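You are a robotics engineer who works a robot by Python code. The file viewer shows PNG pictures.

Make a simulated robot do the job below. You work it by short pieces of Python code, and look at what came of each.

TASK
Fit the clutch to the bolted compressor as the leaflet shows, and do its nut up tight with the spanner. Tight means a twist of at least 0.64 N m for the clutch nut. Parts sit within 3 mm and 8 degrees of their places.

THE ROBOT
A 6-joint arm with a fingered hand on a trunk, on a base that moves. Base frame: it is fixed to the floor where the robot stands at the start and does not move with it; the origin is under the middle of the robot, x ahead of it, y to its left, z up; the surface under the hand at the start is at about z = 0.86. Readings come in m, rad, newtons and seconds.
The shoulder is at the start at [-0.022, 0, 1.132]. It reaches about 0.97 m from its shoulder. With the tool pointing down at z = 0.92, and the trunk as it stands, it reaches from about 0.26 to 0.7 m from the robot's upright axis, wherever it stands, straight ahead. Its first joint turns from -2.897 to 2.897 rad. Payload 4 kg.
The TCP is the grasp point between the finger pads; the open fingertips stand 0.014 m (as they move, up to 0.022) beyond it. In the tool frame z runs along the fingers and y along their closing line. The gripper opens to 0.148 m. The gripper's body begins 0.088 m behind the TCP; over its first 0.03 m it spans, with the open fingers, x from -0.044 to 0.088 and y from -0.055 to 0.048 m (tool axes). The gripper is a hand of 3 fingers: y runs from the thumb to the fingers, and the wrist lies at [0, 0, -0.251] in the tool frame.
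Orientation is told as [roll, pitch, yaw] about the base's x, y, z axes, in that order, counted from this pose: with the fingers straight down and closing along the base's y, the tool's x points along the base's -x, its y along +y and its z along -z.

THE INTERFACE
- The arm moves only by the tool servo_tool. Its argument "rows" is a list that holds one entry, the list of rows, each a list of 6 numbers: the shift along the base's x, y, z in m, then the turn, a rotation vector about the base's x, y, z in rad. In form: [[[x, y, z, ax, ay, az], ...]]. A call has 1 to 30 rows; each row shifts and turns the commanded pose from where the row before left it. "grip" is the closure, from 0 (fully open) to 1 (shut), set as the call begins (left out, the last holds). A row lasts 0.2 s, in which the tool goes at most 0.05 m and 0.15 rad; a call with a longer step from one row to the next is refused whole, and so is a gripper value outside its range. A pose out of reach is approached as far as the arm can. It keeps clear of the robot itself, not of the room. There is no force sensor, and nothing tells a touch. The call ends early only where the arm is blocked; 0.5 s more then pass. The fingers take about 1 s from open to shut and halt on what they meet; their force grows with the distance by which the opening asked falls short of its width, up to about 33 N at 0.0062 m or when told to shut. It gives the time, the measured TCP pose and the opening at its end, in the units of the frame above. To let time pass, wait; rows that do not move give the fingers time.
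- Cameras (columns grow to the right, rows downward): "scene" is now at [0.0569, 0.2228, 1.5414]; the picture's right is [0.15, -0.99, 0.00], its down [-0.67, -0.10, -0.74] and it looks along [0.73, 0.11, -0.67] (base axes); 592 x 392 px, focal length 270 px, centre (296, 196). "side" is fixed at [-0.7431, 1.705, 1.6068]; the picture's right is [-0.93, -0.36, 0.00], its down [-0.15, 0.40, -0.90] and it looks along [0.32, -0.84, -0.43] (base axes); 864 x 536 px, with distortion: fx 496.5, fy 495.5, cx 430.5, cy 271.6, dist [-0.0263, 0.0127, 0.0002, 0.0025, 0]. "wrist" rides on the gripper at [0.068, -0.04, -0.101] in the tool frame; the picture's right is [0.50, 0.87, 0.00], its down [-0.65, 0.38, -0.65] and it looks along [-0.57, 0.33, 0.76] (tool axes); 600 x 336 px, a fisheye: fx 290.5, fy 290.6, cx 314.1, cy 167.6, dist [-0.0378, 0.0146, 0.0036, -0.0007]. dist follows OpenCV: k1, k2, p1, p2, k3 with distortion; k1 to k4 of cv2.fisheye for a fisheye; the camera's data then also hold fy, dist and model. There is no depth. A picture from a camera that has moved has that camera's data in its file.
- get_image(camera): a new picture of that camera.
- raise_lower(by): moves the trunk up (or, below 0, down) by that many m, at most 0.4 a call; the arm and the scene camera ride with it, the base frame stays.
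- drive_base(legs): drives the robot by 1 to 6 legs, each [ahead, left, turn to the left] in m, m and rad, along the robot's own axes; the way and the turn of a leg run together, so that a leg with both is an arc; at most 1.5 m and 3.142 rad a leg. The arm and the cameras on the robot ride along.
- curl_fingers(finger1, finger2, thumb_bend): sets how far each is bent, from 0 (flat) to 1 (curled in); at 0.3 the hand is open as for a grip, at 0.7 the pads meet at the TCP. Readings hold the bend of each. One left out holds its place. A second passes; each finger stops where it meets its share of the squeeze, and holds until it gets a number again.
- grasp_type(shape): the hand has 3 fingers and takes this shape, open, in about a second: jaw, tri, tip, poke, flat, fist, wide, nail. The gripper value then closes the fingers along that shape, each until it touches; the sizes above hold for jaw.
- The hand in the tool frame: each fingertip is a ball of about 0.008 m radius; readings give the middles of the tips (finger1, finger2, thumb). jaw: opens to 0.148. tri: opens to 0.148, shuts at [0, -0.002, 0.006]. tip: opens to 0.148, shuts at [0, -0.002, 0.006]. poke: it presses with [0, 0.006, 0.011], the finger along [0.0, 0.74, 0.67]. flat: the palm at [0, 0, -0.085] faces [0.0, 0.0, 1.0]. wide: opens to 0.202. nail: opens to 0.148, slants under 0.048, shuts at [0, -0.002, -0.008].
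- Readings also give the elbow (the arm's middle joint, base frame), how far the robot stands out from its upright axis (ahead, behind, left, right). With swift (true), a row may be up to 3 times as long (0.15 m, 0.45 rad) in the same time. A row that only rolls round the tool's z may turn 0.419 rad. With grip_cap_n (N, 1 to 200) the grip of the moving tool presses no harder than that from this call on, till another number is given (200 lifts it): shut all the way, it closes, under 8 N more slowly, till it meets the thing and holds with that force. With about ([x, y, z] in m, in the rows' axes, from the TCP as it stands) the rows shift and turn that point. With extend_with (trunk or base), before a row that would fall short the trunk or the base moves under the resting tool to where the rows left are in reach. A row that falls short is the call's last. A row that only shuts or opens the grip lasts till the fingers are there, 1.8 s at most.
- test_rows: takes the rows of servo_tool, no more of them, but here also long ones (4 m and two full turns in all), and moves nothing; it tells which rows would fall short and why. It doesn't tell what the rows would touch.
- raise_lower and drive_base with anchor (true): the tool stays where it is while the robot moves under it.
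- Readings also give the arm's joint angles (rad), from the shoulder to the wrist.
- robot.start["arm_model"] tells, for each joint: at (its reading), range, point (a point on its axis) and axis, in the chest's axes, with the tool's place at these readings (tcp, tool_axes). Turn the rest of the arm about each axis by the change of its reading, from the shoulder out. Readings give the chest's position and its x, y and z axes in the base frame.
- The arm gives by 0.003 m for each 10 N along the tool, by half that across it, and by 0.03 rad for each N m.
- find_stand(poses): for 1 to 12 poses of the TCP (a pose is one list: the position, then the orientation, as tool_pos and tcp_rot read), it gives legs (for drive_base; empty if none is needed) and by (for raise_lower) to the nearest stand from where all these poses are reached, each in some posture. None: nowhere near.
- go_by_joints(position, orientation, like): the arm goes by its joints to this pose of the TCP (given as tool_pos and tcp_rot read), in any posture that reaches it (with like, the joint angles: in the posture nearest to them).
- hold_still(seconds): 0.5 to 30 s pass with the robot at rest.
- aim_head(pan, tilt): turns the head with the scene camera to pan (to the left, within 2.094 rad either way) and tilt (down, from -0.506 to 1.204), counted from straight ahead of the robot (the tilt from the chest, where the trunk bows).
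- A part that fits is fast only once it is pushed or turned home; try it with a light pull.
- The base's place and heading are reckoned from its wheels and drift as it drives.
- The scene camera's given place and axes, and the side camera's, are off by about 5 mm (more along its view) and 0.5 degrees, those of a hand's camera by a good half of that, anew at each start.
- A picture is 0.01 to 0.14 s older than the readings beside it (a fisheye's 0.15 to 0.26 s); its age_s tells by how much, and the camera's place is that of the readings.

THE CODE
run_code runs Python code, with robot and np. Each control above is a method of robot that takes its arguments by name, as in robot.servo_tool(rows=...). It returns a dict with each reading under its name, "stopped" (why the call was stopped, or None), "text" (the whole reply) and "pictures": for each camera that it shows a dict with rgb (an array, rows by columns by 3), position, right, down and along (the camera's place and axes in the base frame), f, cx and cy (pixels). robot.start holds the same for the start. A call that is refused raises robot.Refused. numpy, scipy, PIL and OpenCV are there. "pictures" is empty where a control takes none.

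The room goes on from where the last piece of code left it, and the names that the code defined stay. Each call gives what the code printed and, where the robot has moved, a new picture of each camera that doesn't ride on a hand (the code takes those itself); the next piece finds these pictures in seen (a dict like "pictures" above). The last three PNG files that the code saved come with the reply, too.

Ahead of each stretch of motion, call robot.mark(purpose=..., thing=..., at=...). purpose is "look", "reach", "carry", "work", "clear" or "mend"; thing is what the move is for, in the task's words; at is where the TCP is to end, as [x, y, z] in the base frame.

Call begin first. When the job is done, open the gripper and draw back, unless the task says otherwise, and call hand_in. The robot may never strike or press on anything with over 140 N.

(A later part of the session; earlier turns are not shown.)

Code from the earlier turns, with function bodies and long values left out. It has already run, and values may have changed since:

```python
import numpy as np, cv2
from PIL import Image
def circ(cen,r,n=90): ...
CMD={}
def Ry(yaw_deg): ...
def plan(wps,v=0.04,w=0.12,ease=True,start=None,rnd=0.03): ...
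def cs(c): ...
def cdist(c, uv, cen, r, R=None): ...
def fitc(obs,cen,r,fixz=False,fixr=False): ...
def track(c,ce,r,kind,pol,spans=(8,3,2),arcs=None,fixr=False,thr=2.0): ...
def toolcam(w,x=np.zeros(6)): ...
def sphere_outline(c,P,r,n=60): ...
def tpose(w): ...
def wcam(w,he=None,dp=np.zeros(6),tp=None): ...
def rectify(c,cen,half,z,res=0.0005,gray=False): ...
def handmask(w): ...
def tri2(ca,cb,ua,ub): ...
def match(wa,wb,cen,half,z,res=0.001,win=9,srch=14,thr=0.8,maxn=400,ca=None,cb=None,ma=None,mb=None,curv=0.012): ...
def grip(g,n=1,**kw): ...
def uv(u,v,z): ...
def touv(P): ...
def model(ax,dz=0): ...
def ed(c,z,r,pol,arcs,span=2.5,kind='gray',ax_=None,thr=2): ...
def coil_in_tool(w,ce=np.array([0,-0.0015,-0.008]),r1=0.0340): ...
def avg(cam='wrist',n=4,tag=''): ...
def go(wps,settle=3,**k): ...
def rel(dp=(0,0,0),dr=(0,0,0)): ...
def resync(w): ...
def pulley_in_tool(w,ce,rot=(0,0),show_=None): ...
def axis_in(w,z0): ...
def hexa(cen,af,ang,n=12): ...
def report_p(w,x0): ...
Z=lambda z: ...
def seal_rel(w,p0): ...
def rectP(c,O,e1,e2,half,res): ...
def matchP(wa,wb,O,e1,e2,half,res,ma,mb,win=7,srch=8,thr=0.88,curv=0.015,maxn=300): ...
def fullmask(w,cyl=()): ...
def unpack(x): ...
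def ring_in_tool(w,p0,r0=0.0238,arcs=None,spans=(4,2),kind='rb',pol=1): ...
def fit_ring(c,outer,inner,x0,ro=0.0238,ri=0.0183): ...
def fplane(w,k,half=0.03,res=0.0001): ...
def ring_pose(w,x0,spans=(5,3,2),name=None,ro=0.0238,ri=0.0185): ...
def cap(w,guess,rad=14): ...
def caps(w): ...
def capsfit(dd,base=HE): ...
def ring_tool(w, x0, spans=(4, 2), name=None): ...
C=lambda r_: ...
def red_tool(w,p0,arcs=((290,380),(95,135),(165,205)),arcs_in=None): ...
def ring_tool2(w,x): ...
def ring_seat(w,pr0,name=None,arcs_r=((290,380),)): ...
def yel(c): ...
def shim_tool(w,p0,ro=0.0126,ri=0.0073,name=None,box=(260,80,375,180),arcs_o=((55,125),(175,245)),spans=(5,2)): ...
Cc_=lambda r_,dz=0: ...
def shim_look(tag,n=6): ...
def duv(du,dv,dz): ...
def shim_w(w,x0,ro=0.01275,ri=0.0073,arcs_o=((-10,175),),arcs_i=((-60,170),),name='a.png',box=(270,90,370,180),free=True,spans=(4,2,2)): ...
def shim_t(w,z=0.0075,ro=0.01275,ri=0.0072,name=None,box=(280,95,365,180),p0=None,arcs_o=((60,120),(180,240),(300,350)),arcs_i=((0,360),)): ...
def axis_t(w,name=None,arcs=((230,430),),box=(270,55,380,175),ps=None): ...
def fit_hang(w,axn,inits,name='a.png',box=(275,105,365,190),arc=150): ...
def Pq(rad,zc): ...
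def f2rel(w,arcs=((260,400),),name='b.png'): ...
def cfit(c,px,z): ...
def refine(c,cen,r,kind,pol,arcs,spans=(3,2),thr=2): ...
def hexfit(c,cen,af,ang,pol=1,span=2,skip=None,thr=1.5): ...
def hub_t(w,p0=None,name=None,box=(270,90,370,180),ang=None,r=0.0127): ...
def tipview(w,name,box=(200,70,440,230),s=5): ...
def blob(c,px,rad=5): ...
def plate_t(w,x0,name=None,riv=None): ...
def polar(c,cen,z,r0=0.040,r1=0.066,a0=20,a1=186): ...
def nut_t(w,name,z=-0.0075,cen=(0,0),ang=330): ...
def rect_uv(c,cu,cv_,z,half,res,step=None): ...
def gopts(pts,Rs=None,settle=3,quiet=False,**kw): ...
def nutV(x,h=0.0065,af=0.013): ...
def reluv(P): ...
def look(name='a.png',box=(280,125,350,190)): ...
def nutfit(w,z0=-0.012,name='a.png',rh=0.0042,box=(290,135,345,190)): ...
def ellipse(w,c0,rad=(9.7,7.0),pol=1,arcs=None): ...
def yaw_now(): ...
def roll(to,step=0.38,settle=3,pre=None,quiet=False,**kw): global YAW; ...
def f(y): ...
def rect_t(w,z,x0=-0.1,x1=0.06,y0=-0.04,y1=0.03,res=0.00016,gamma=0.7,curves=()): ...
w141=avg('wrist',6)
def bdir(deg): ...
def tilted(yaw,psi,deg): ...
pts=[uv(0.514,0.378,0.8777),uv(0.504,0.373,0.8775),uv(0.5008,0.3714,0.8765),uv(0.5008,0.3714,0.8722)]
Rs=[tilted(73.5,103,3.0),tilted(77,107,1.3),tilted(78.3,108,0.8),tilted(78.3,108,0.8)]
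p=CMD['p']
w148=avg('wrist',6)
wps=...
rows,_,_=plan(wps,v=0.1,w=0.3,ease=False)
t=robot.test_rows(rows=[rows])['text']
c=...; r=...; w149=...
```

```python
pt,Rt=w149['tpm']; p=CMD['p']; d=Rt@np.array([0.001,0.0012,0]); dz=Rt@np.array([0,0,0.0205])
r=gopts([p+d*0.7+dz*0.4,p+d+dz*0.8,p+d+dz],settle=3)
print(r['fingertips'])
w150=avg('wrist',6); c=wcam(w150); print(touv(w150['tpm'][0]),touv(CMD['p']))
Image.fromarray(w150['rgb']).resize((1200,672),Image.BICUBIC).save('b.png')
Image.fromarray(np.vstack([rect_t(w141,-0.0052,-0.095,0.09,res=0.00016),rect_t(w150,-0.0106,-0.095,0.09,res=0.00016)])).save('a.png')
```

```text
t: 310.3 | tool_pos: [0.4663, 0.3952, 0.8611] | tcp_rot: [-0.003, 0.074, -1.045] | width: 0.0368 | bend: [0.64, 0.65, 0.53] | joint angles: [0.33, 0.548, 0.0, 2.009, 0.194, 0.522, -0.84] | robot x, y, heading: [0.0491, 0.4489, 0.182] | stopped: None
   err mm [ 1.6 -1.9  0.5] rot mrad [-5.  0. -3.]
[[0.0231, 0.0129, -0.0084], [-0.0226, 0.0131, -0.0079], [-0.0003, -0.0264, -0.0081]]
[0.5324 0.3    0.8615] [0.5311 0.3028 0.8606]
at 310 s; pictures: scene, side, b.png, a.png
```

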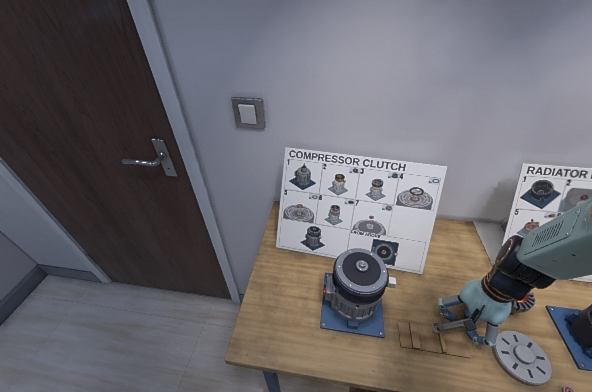

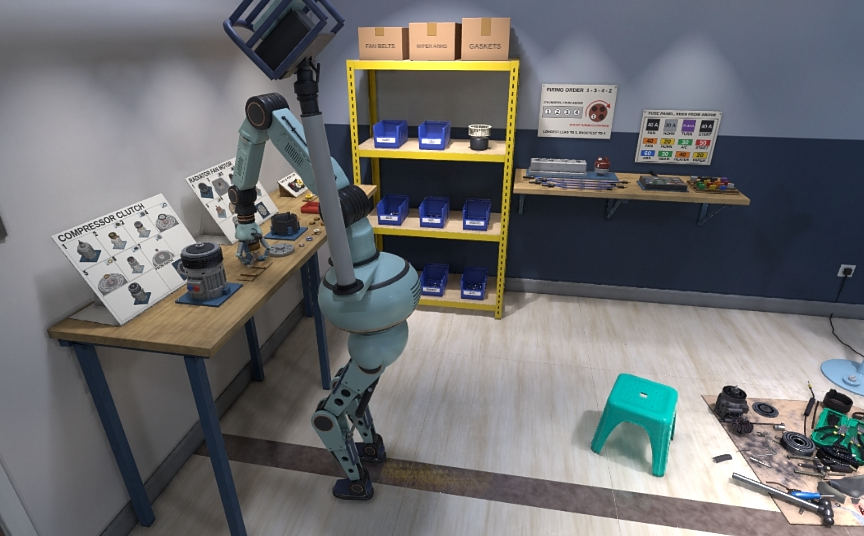

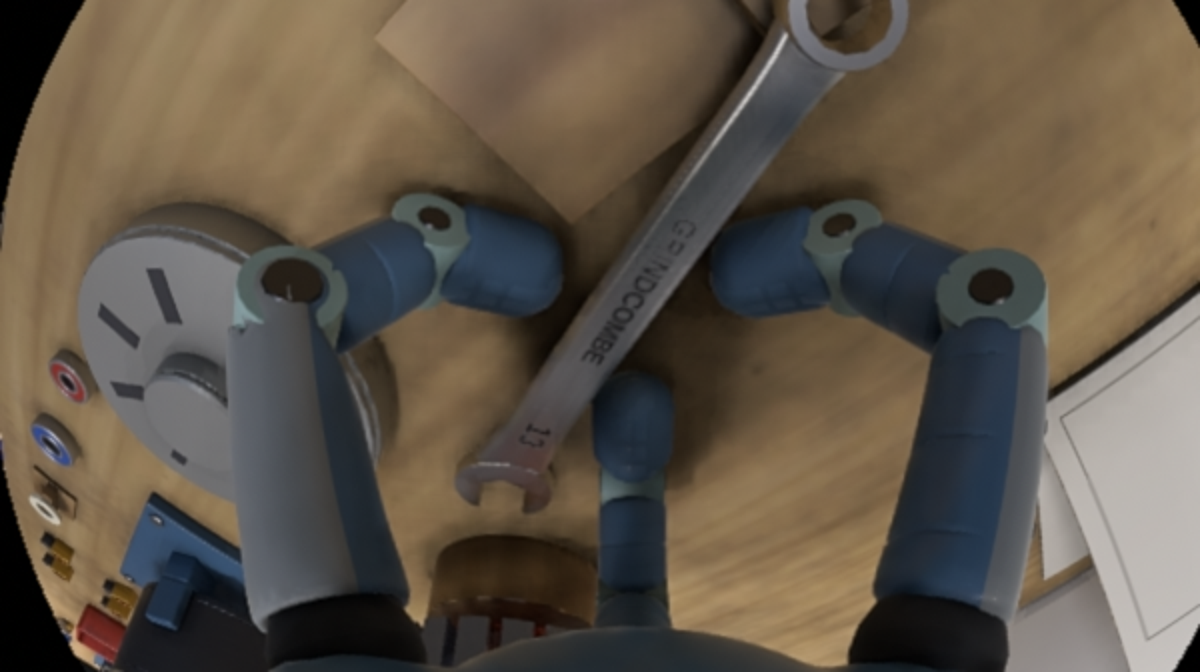

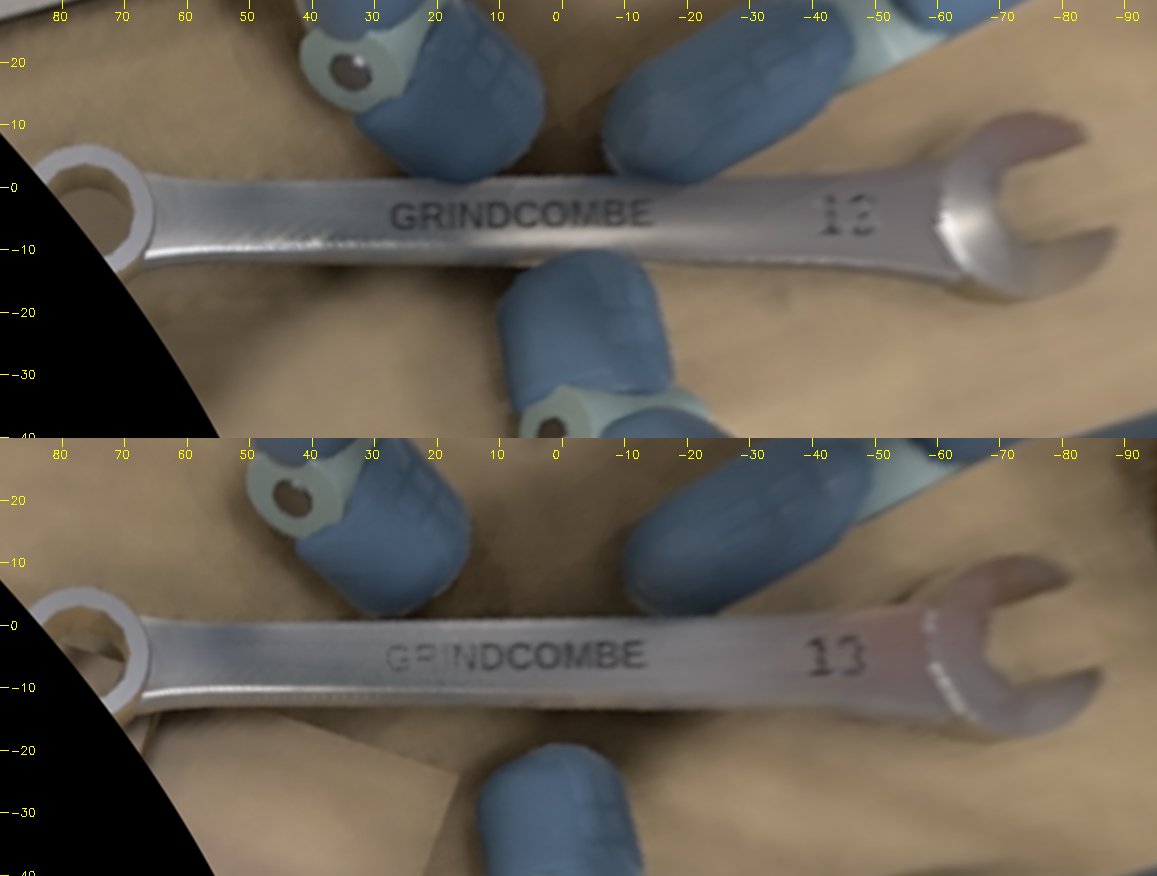

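```python
p=CMD['p']
r=gopts([p+[0,0,-0.0007]],settle=7,grip=1.0,grip_cap_n=8)
print(r['fingertips'])
w151=avg('wrist',6); c=wcam(w151); print(touv(w151['tpm'][0]),touv(CMD['p']))
Image.fromarray(w151['rgb']).resize((1200,672),Image.BICUBIC).save('b.png')
Image.fromarray(np.vstack([rect_t(w150,-0.0102,-0.095,0.09,res=0.00016),rect_t(w151,-0.0102,-0.095,0.09,res=0.00016)])).save('a.png')
```

```text
t: 313.0 | tool_pos: [0.4649, 0.3954, 0.8605] | tcp_rot: [-0.003, 0.076, -1.045] | width: 0.0075 | bend: [0.75, 0.77, 0.6] | joint angles: [0.33, 0.552, 0.0, 2.007, 0.195, 0.52, -0.841] | robot x, y, heading: [0.0491, 0.449, 0.182] | stopped: None
   err mm [ 0.2 -1.7  0.6] rot mrad [-4.  1. -3.]
[[0.0088, 0.0038, -0.0111], [-0.0028, 0.0017, -0.01], [-0.0003, -0.0123, -0.0098]]
[0.5316 0.3006 0.8602] [0.5311 0.3028 0.8599]
at 313 s; pictures: scene, side, b.png, a.png
```

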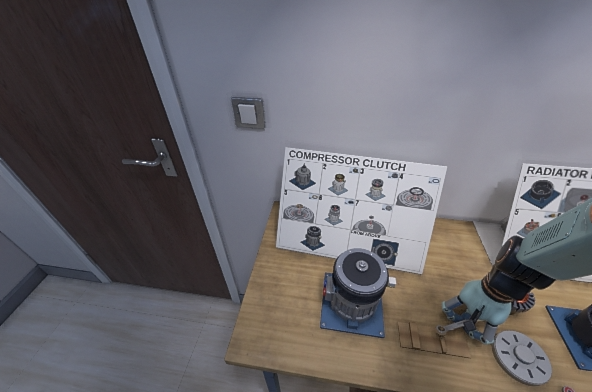

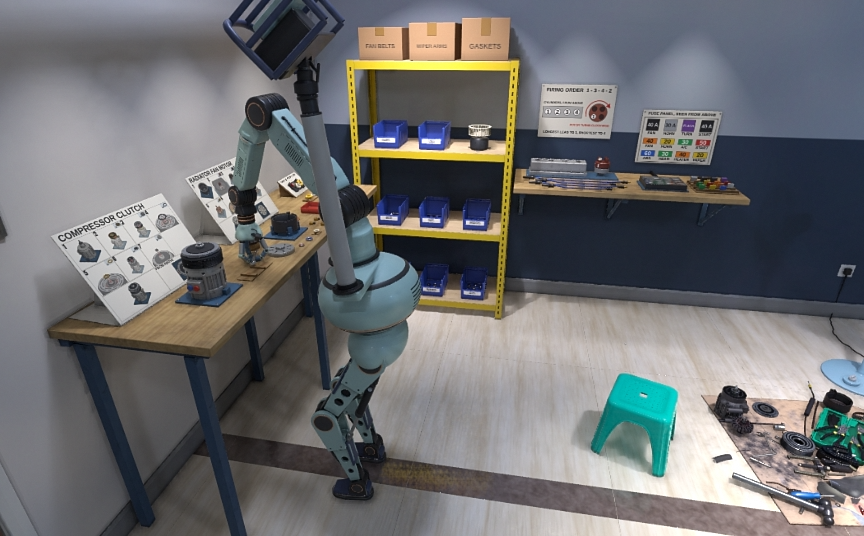

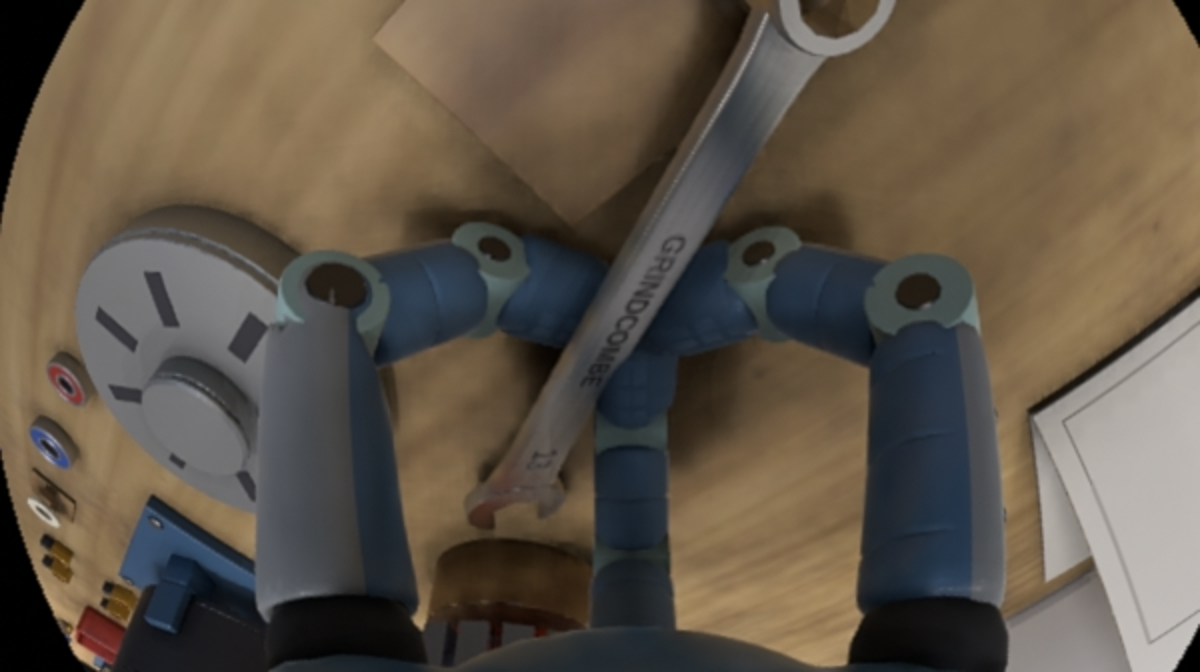

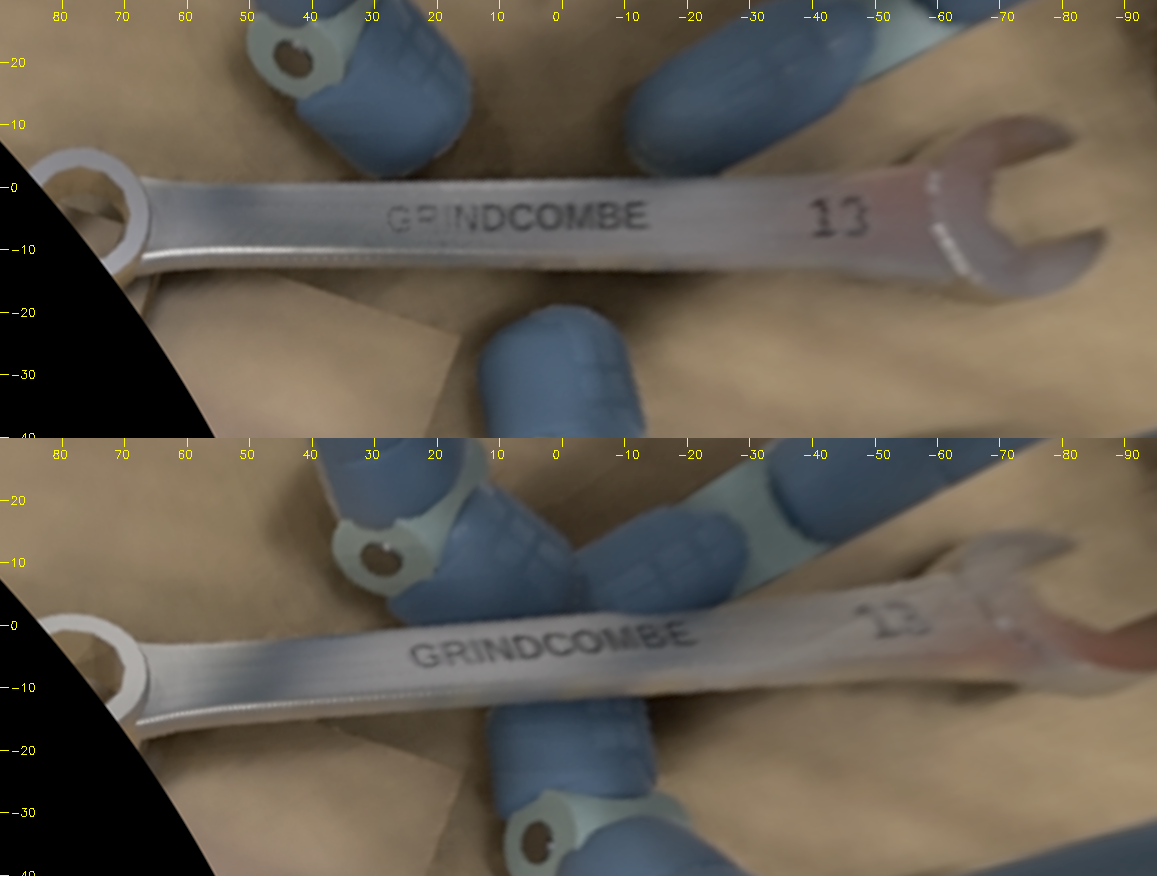

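```python
p=CMD['p']; d=bdir(106)*0.026
robot.mark(purpose='mend',thing='spanner',at=list(map(float,p+d+[0,0,0.004])))
r=gopts([p+d*0.08+[0,0,0.002],p+d*0.35+[0,0,0.004],p+d*0.7+[0,0,0.004],p+d*0.93+[0,0,0.004],p+d+[0,0,0.004]],settle=3)
print(r['fingertips'])
w152=avg('wrist',6); c=wcam(w152); print(touv(w152['tpm'][0]),touv(CMD['p']))
Image.fromarray(w152['rgb']).resize((1200,672),Image.BICUBIC).save('b.png')
Image.fromarray(np.vstack([rect_t(w151,-0.0185,-0.095,0.09,res=0.00016),rect_t(w152,-0.0185,-0.095,0.09,res=0.00016)])).save('a.png')
```

```text
t: 314.8 | tool_pos: [0.4547, 0.4194, 0.865] | tcp_rot: [-0.003, 0.076, -1.045] | width: 0.0 | bend: [0.74, 0.75, 0.64] | joint angles: [0.281, 0.52, 0.0, 2.056, 0.197, 0.497, -0.794] | robot x, y, heading: [0.0491, 0.449, 0.182] | stopped: None
   err mm [ 1.7 -0.9  1.1] rot mrad [-4.  1. -3.]
[[0.0068, 0.0027, -0.0067], [-0.0035, 0.0028, -0.0069], [0.0, -0.0079, -0.0078]]
[0.5256 0.326  0.8645] [0.5239 0.3277 0.8639]
at 315 s; pictures: scene, side, b.png, a.png
```

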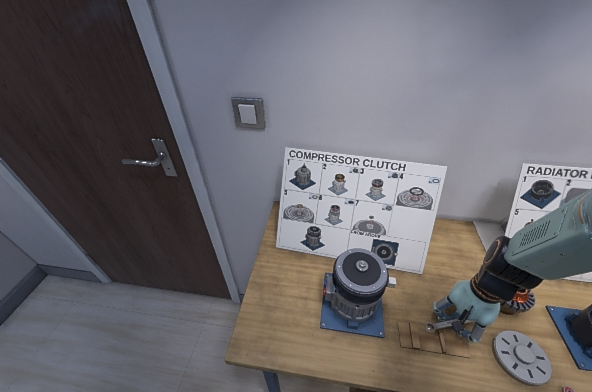

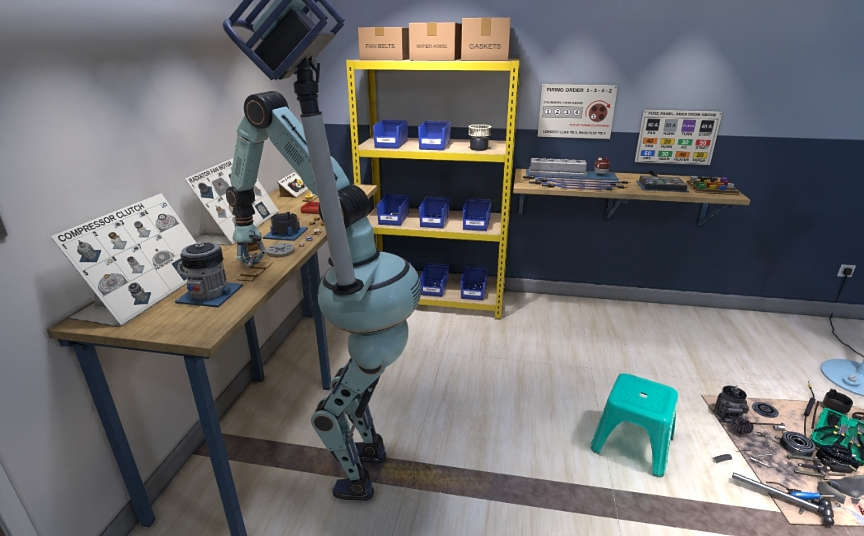

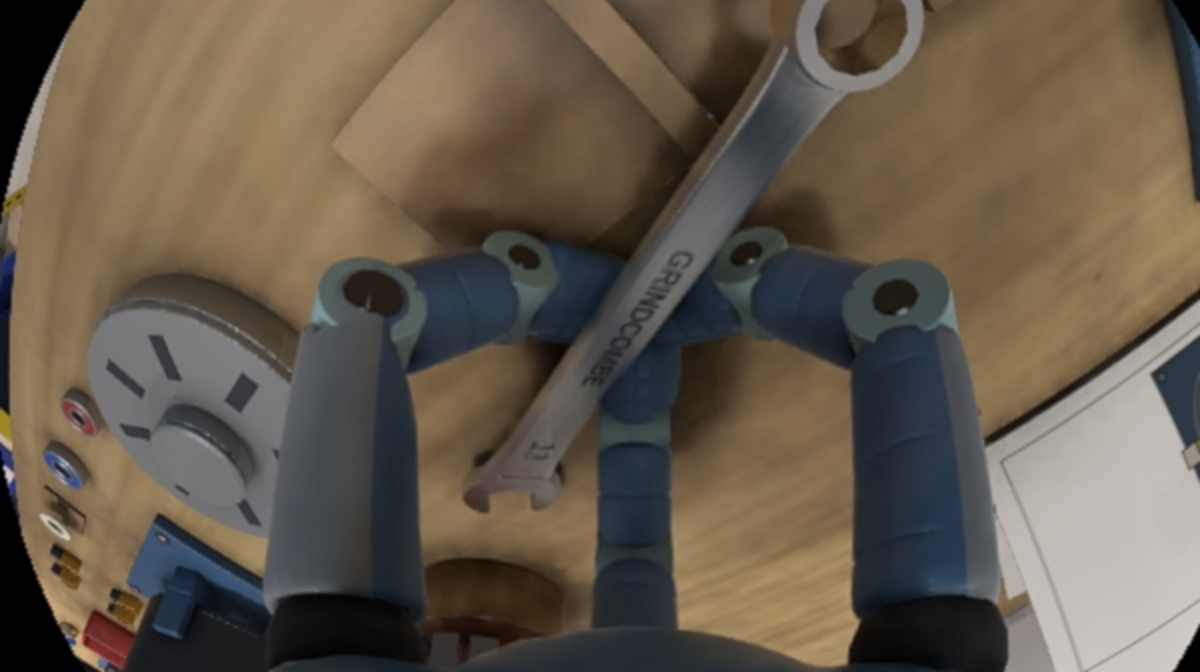

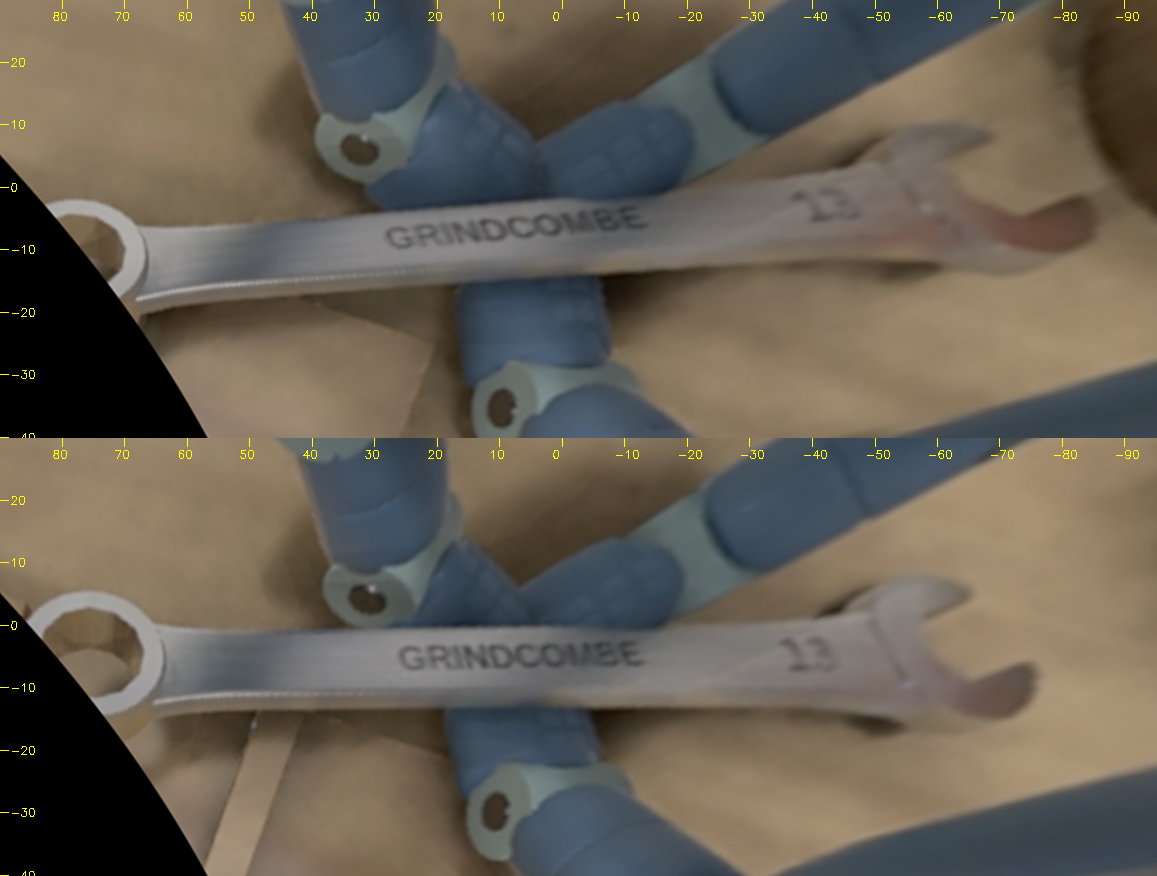

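```python
p=CMD['p']; d=duv(-7,0.5,0)
r=gopts([p+d*0.5,p+d],settle=2,quiet=True)
w153=avg('wrist',4); c=wcam(w153); print(touv(w153['tpm'][0]),touv(CMD['p']))
Image.fromarray(w153['rgb']).resize((1200,672),Image.BICUBIC).save('b.png')
Image.fromarray(rect_t(w153,-0.0185,-0.095,0.09,res=0.00016)).save('a.png')
```

```text
[0.5181 0.3269 0.8634] [0.5169 0.3282 0.8639]
at 316 s; pictures: scene, side, b.png, a.png
```

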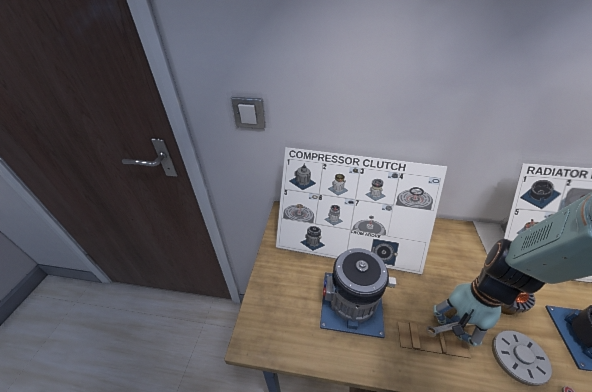

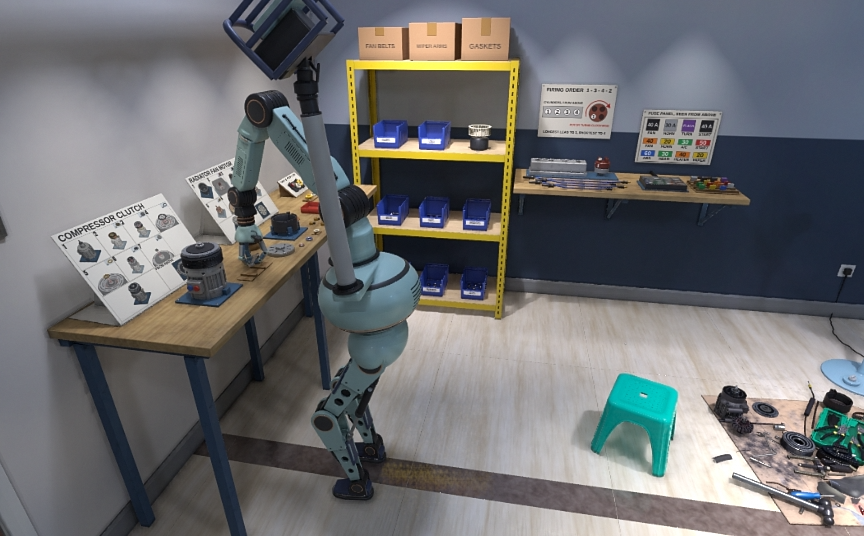

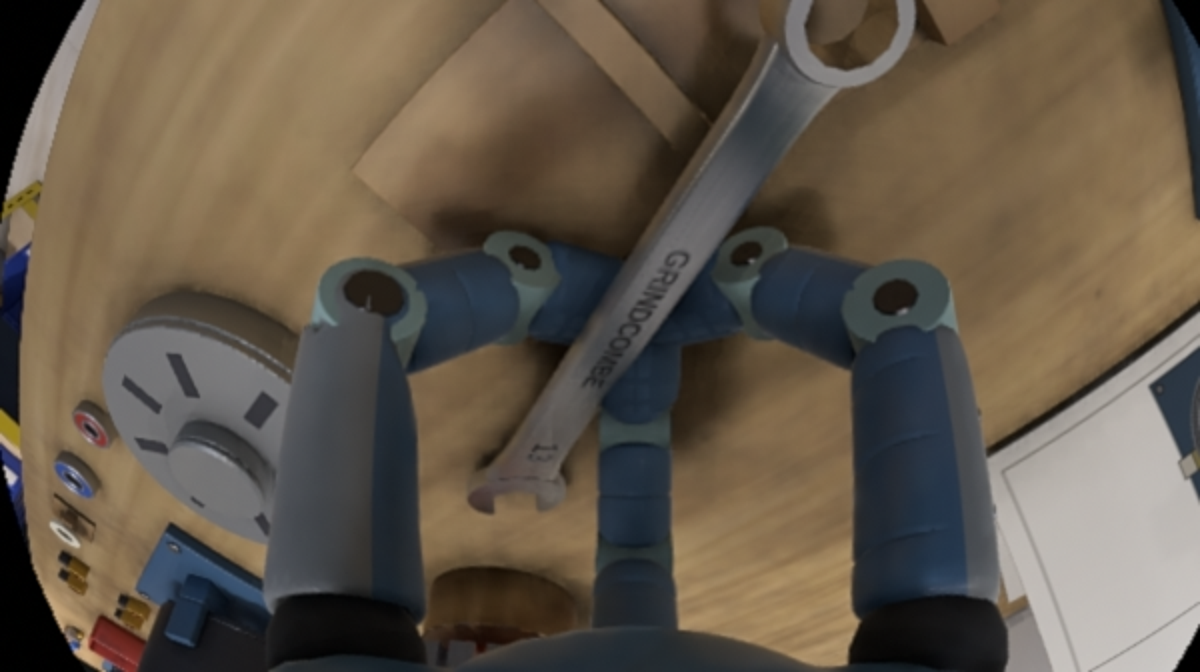

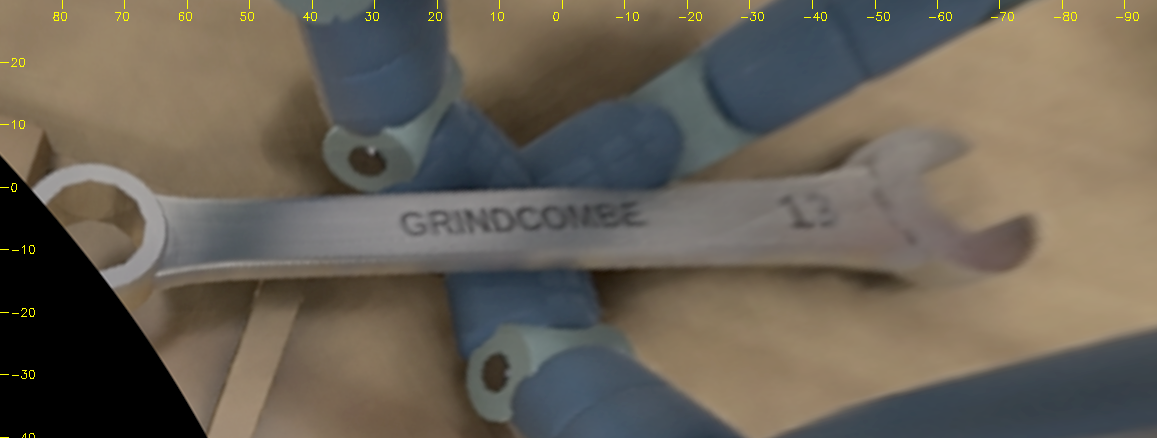

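```python
p=CMD['p']+[0,0,0.0008]
r=gopts([p,p,p,p+[0,0,0.006],p+[0,0,0.018]],settle=3,grip=0.78)
print(r['fingertips'])
w154=avg('wrist',6); c=wcam(w154); print(touv(w154['tpm'][0]),touv(CMD['p']))
Image.fromarray(w154['rgb']).resize((1200,672),Image.BICUBIC).save('b.png')
Image.fromarray(rect_uv(c,0.51,0.33,0.876,0.09,0.00018)).save('a.png')
```

```text
t: 318.3 | tool_pos: [0.4468, 0.4182, 0.8831] | tcp_rot: [-0.003, 0.074, -1.045] | width: 0.0326 | bend: [0.66, 0.66, 0.55] | joint angles: [0.284, 0.466, 0.0, 2.084, 0.187, 0.525, -0.787] | robot x, y, heading: [0.0491, 0.449, 0.182] | stopped: None
   err mm [ 0.8 -1.3  0.4] rot mrad [-5.  0. -3.]
[[0.0216, 0.0118, -0.0075], [-0.0212, 0.0115, -0.0082], [-0.0003, -0.0241, -0.0085]]
[0.5177 0.3259 0.8828] [0.5169 0.3282 0.8827]
at 318 s; pictures: scene, side, b.png, a.png
```

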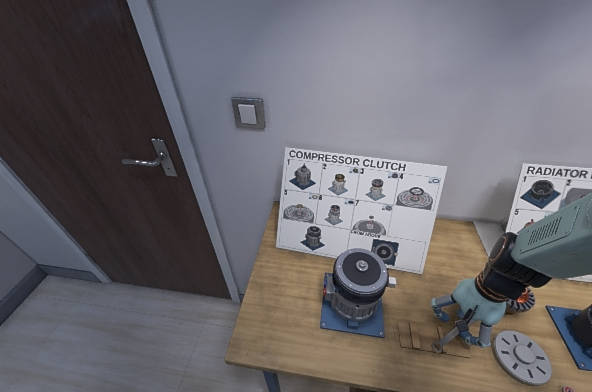

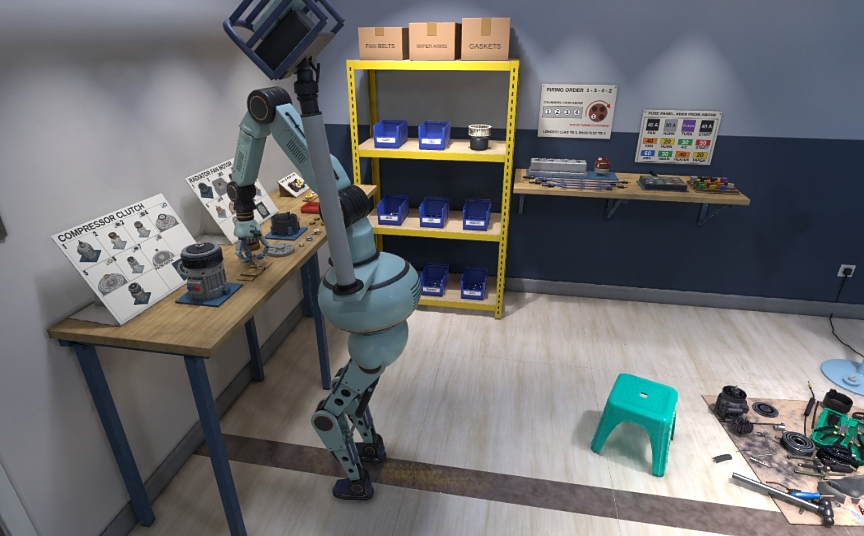

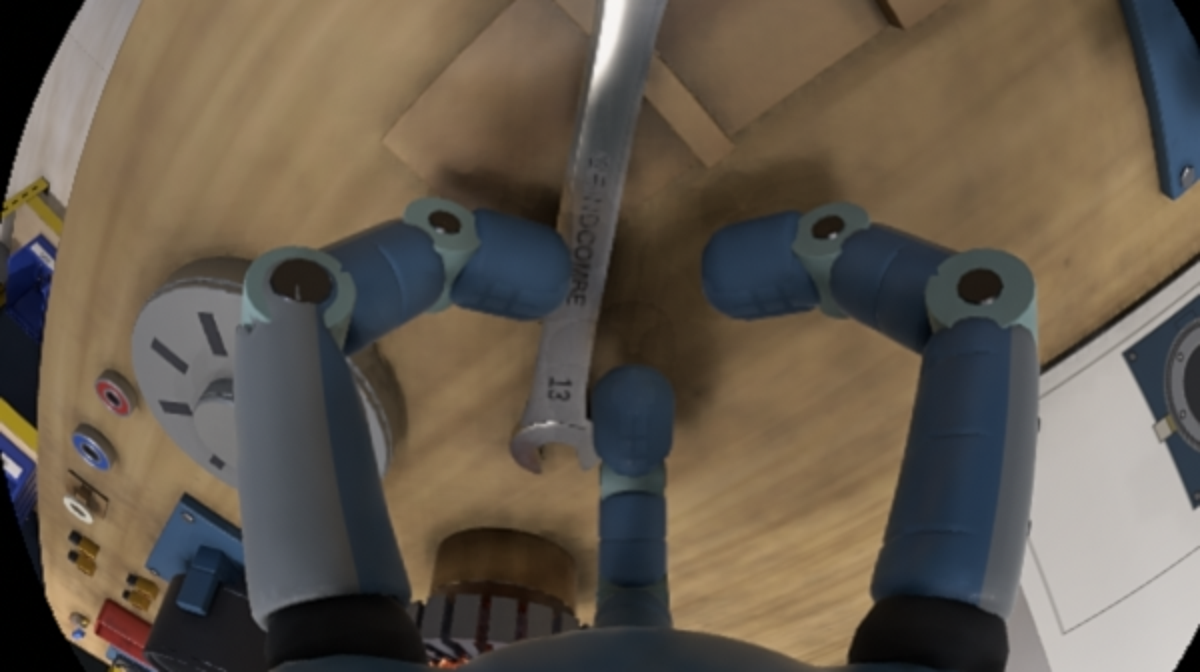

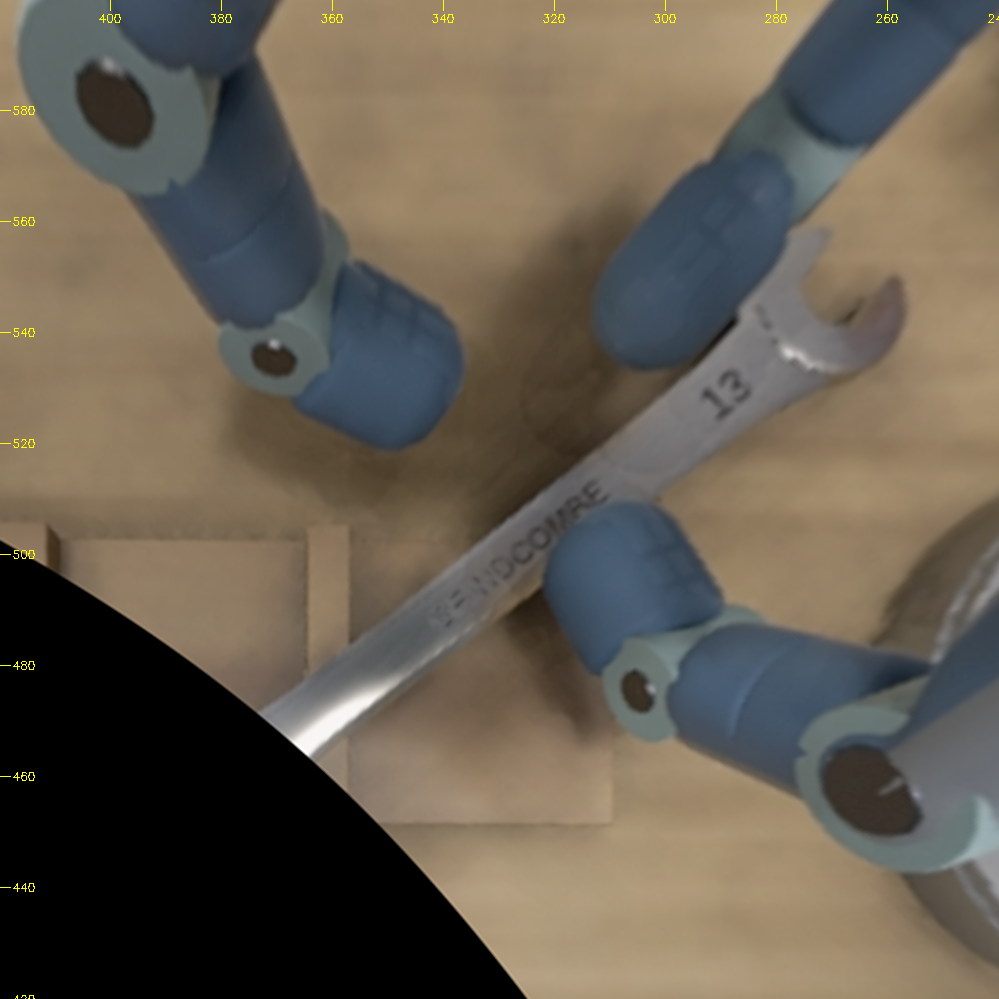

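```python
robot.mark(purpose='reach',thing='spanner',at=list(map(float,uv(0.446,0.396,0.8705))))
wps=[(uv(0.500,0.342,0.896),tilted(-45,115,5)),(uv(0.465,0.373,0.895),tilted(-8,126,6)),(uv(0.4585,0.3795,0.889),tilted(-1.7,127.5,6.5))]
def reach(wps):
    rows,_,_=plan(wps,v=0.1,w=0.3,ease=False); t=robot.test_rows(rows=[rows])['text']; print(t.split('\n')[0]); return t.startswith('every')
if reach(wps+[(uv(0.458,0.380,0.873),None),(uv(0.444,0.398,0.870),None)]):
    r=go(wps,v=0.03,w=0.145); YAW=-1.7
    print(r['fingertips'])
    w155=avg('wrist',6); c=wcam(w155); print(touv(w155['tpm'][0]),touv(CMD['p']))
    Image.fromarray(w155['rgb']).resize((1200,672),Image.BICUBIC).save('b.png')
    Image.fromarray(rect_uv(c,0.47,0.37,0.8807,0.045,0.0001)).save('a.png')
```

```text
every row is in reach
t: 320.6 | tool_pos: [0.3793, 0.458, 0.8899] | tcp_rot: [0.067, 0.083, -0.033] | width: 0.0326 | bend: [0.66, 0.66, 0.55] | joint angles: [0.199, 0.363, 0.0, 2.278, 0.209, 0.471, -1.738] | robot x, y, heading: [0.0491, 0.449, 0.182] | stopped: None
   err mm [ 0.3 -0.9  0.9] rot mrad [-6. -4. -6.]
[[0.0216, 0.0118, -0.0075], [-0.0212, 0.0115, -0.0082], [-0.0003, -0.0241, -0.0085]]
[0.4587 0.3786 0.8896] [0.4585 0.3795 0.889 ]
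at 321 s; pictures: scene, side, b.png, a.png
```

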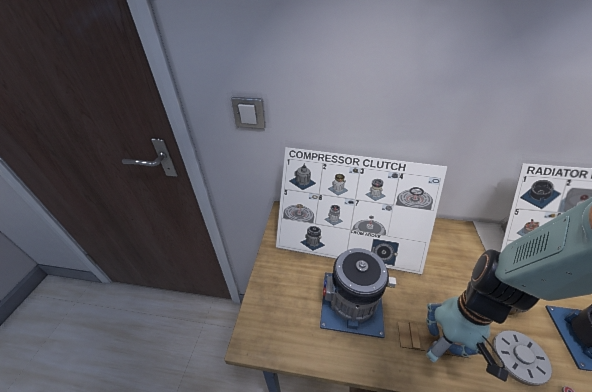

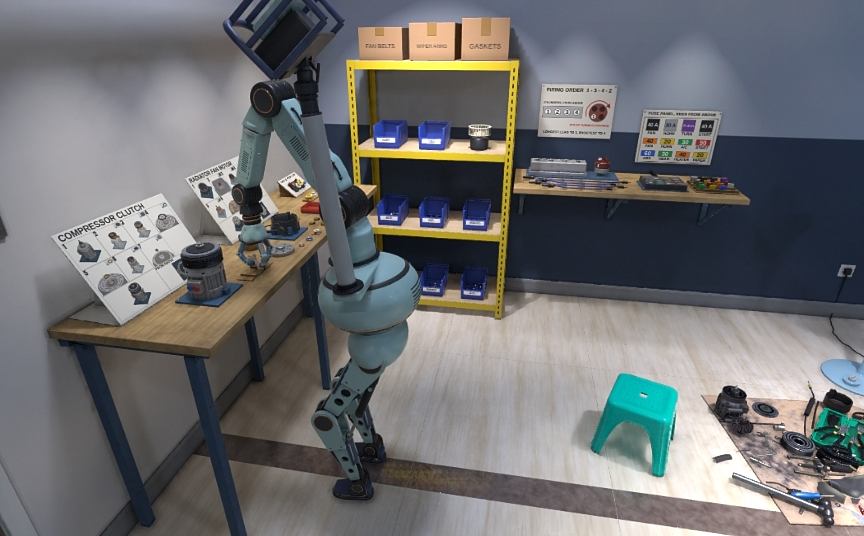

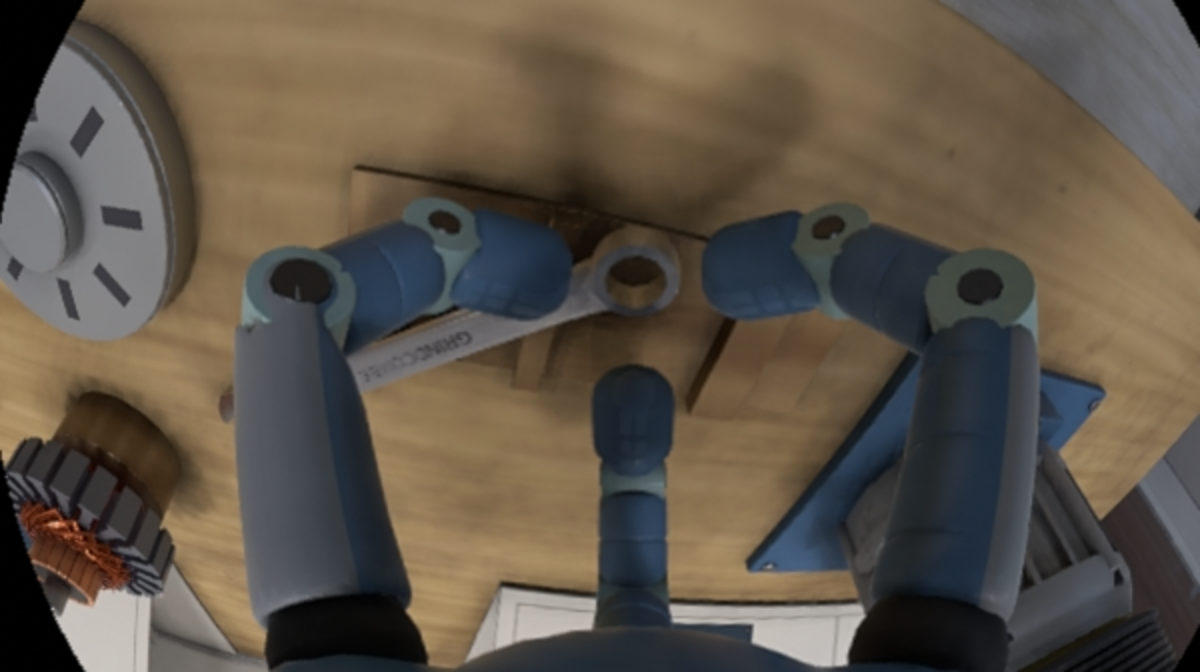

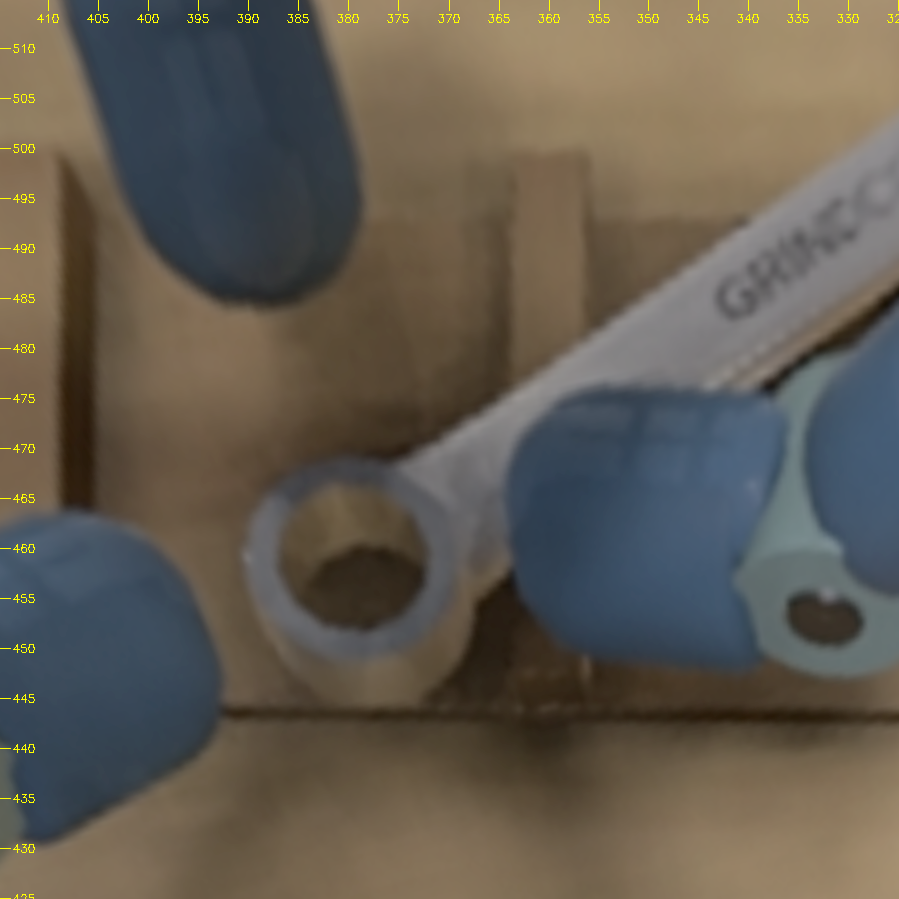

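```python
a=uv(0.4585,0.3812,0.8732)
r=gopts([a*0.6+CMD['p']*0.4,a],settle=1,quiet=True)
d=bdir(128)
r=gopts([a+d*0.001,a+d*0.004,a+d*0.011,a+d*0.019+[0,0,-0.0005],a+d*0.023+[0,0,-0.0025]],settle=3,grip=0.85,grip_cap_n=4)
print(r['fingertips'])
w156=avg('wrist',6); c=wcam(w156); print(touv(w156['tpm'][0]),touv(CMD['p']))
Image.fromarray(w156['rgb']).resize((1200,672),Image.BICUBIC).save('b.png')
Image.fromarray(rect_t(w156,-0.0125,-0.06,0.035,-0.045,0.035,0.0001,curves=[circ((0,0,0),0.0104,60)])).save('a.png')
```

```text
t: 323.4 | tool_pos: [0.3624, 0.4738, 0.871] | tcp_rot: [0.069, 0.087, -0.034] | width: 0.0206 | bend: [0.71, 0.7, 0.57] | joint angles: [0.152, 0.389, 0.0, 2.332, 0.246, 0.387, -1.733] | robot x, y, heading: [0.0491, 0.449, 0.182] | stopped: None
   err mm [ 1.  -1.9  0.3] rot mrad [-4.  0. -7.]
[[0.0143, 0.0082, -0.009], [-0.0143, 0.0096, -0.0083], [-0.0002, -0.0194, -0.0081]]
[0.4454 0.3974 0.8714] [0.4443 0.3993 0.8707]
at 323 s; pictures: scene, side, b.png, a.png
```

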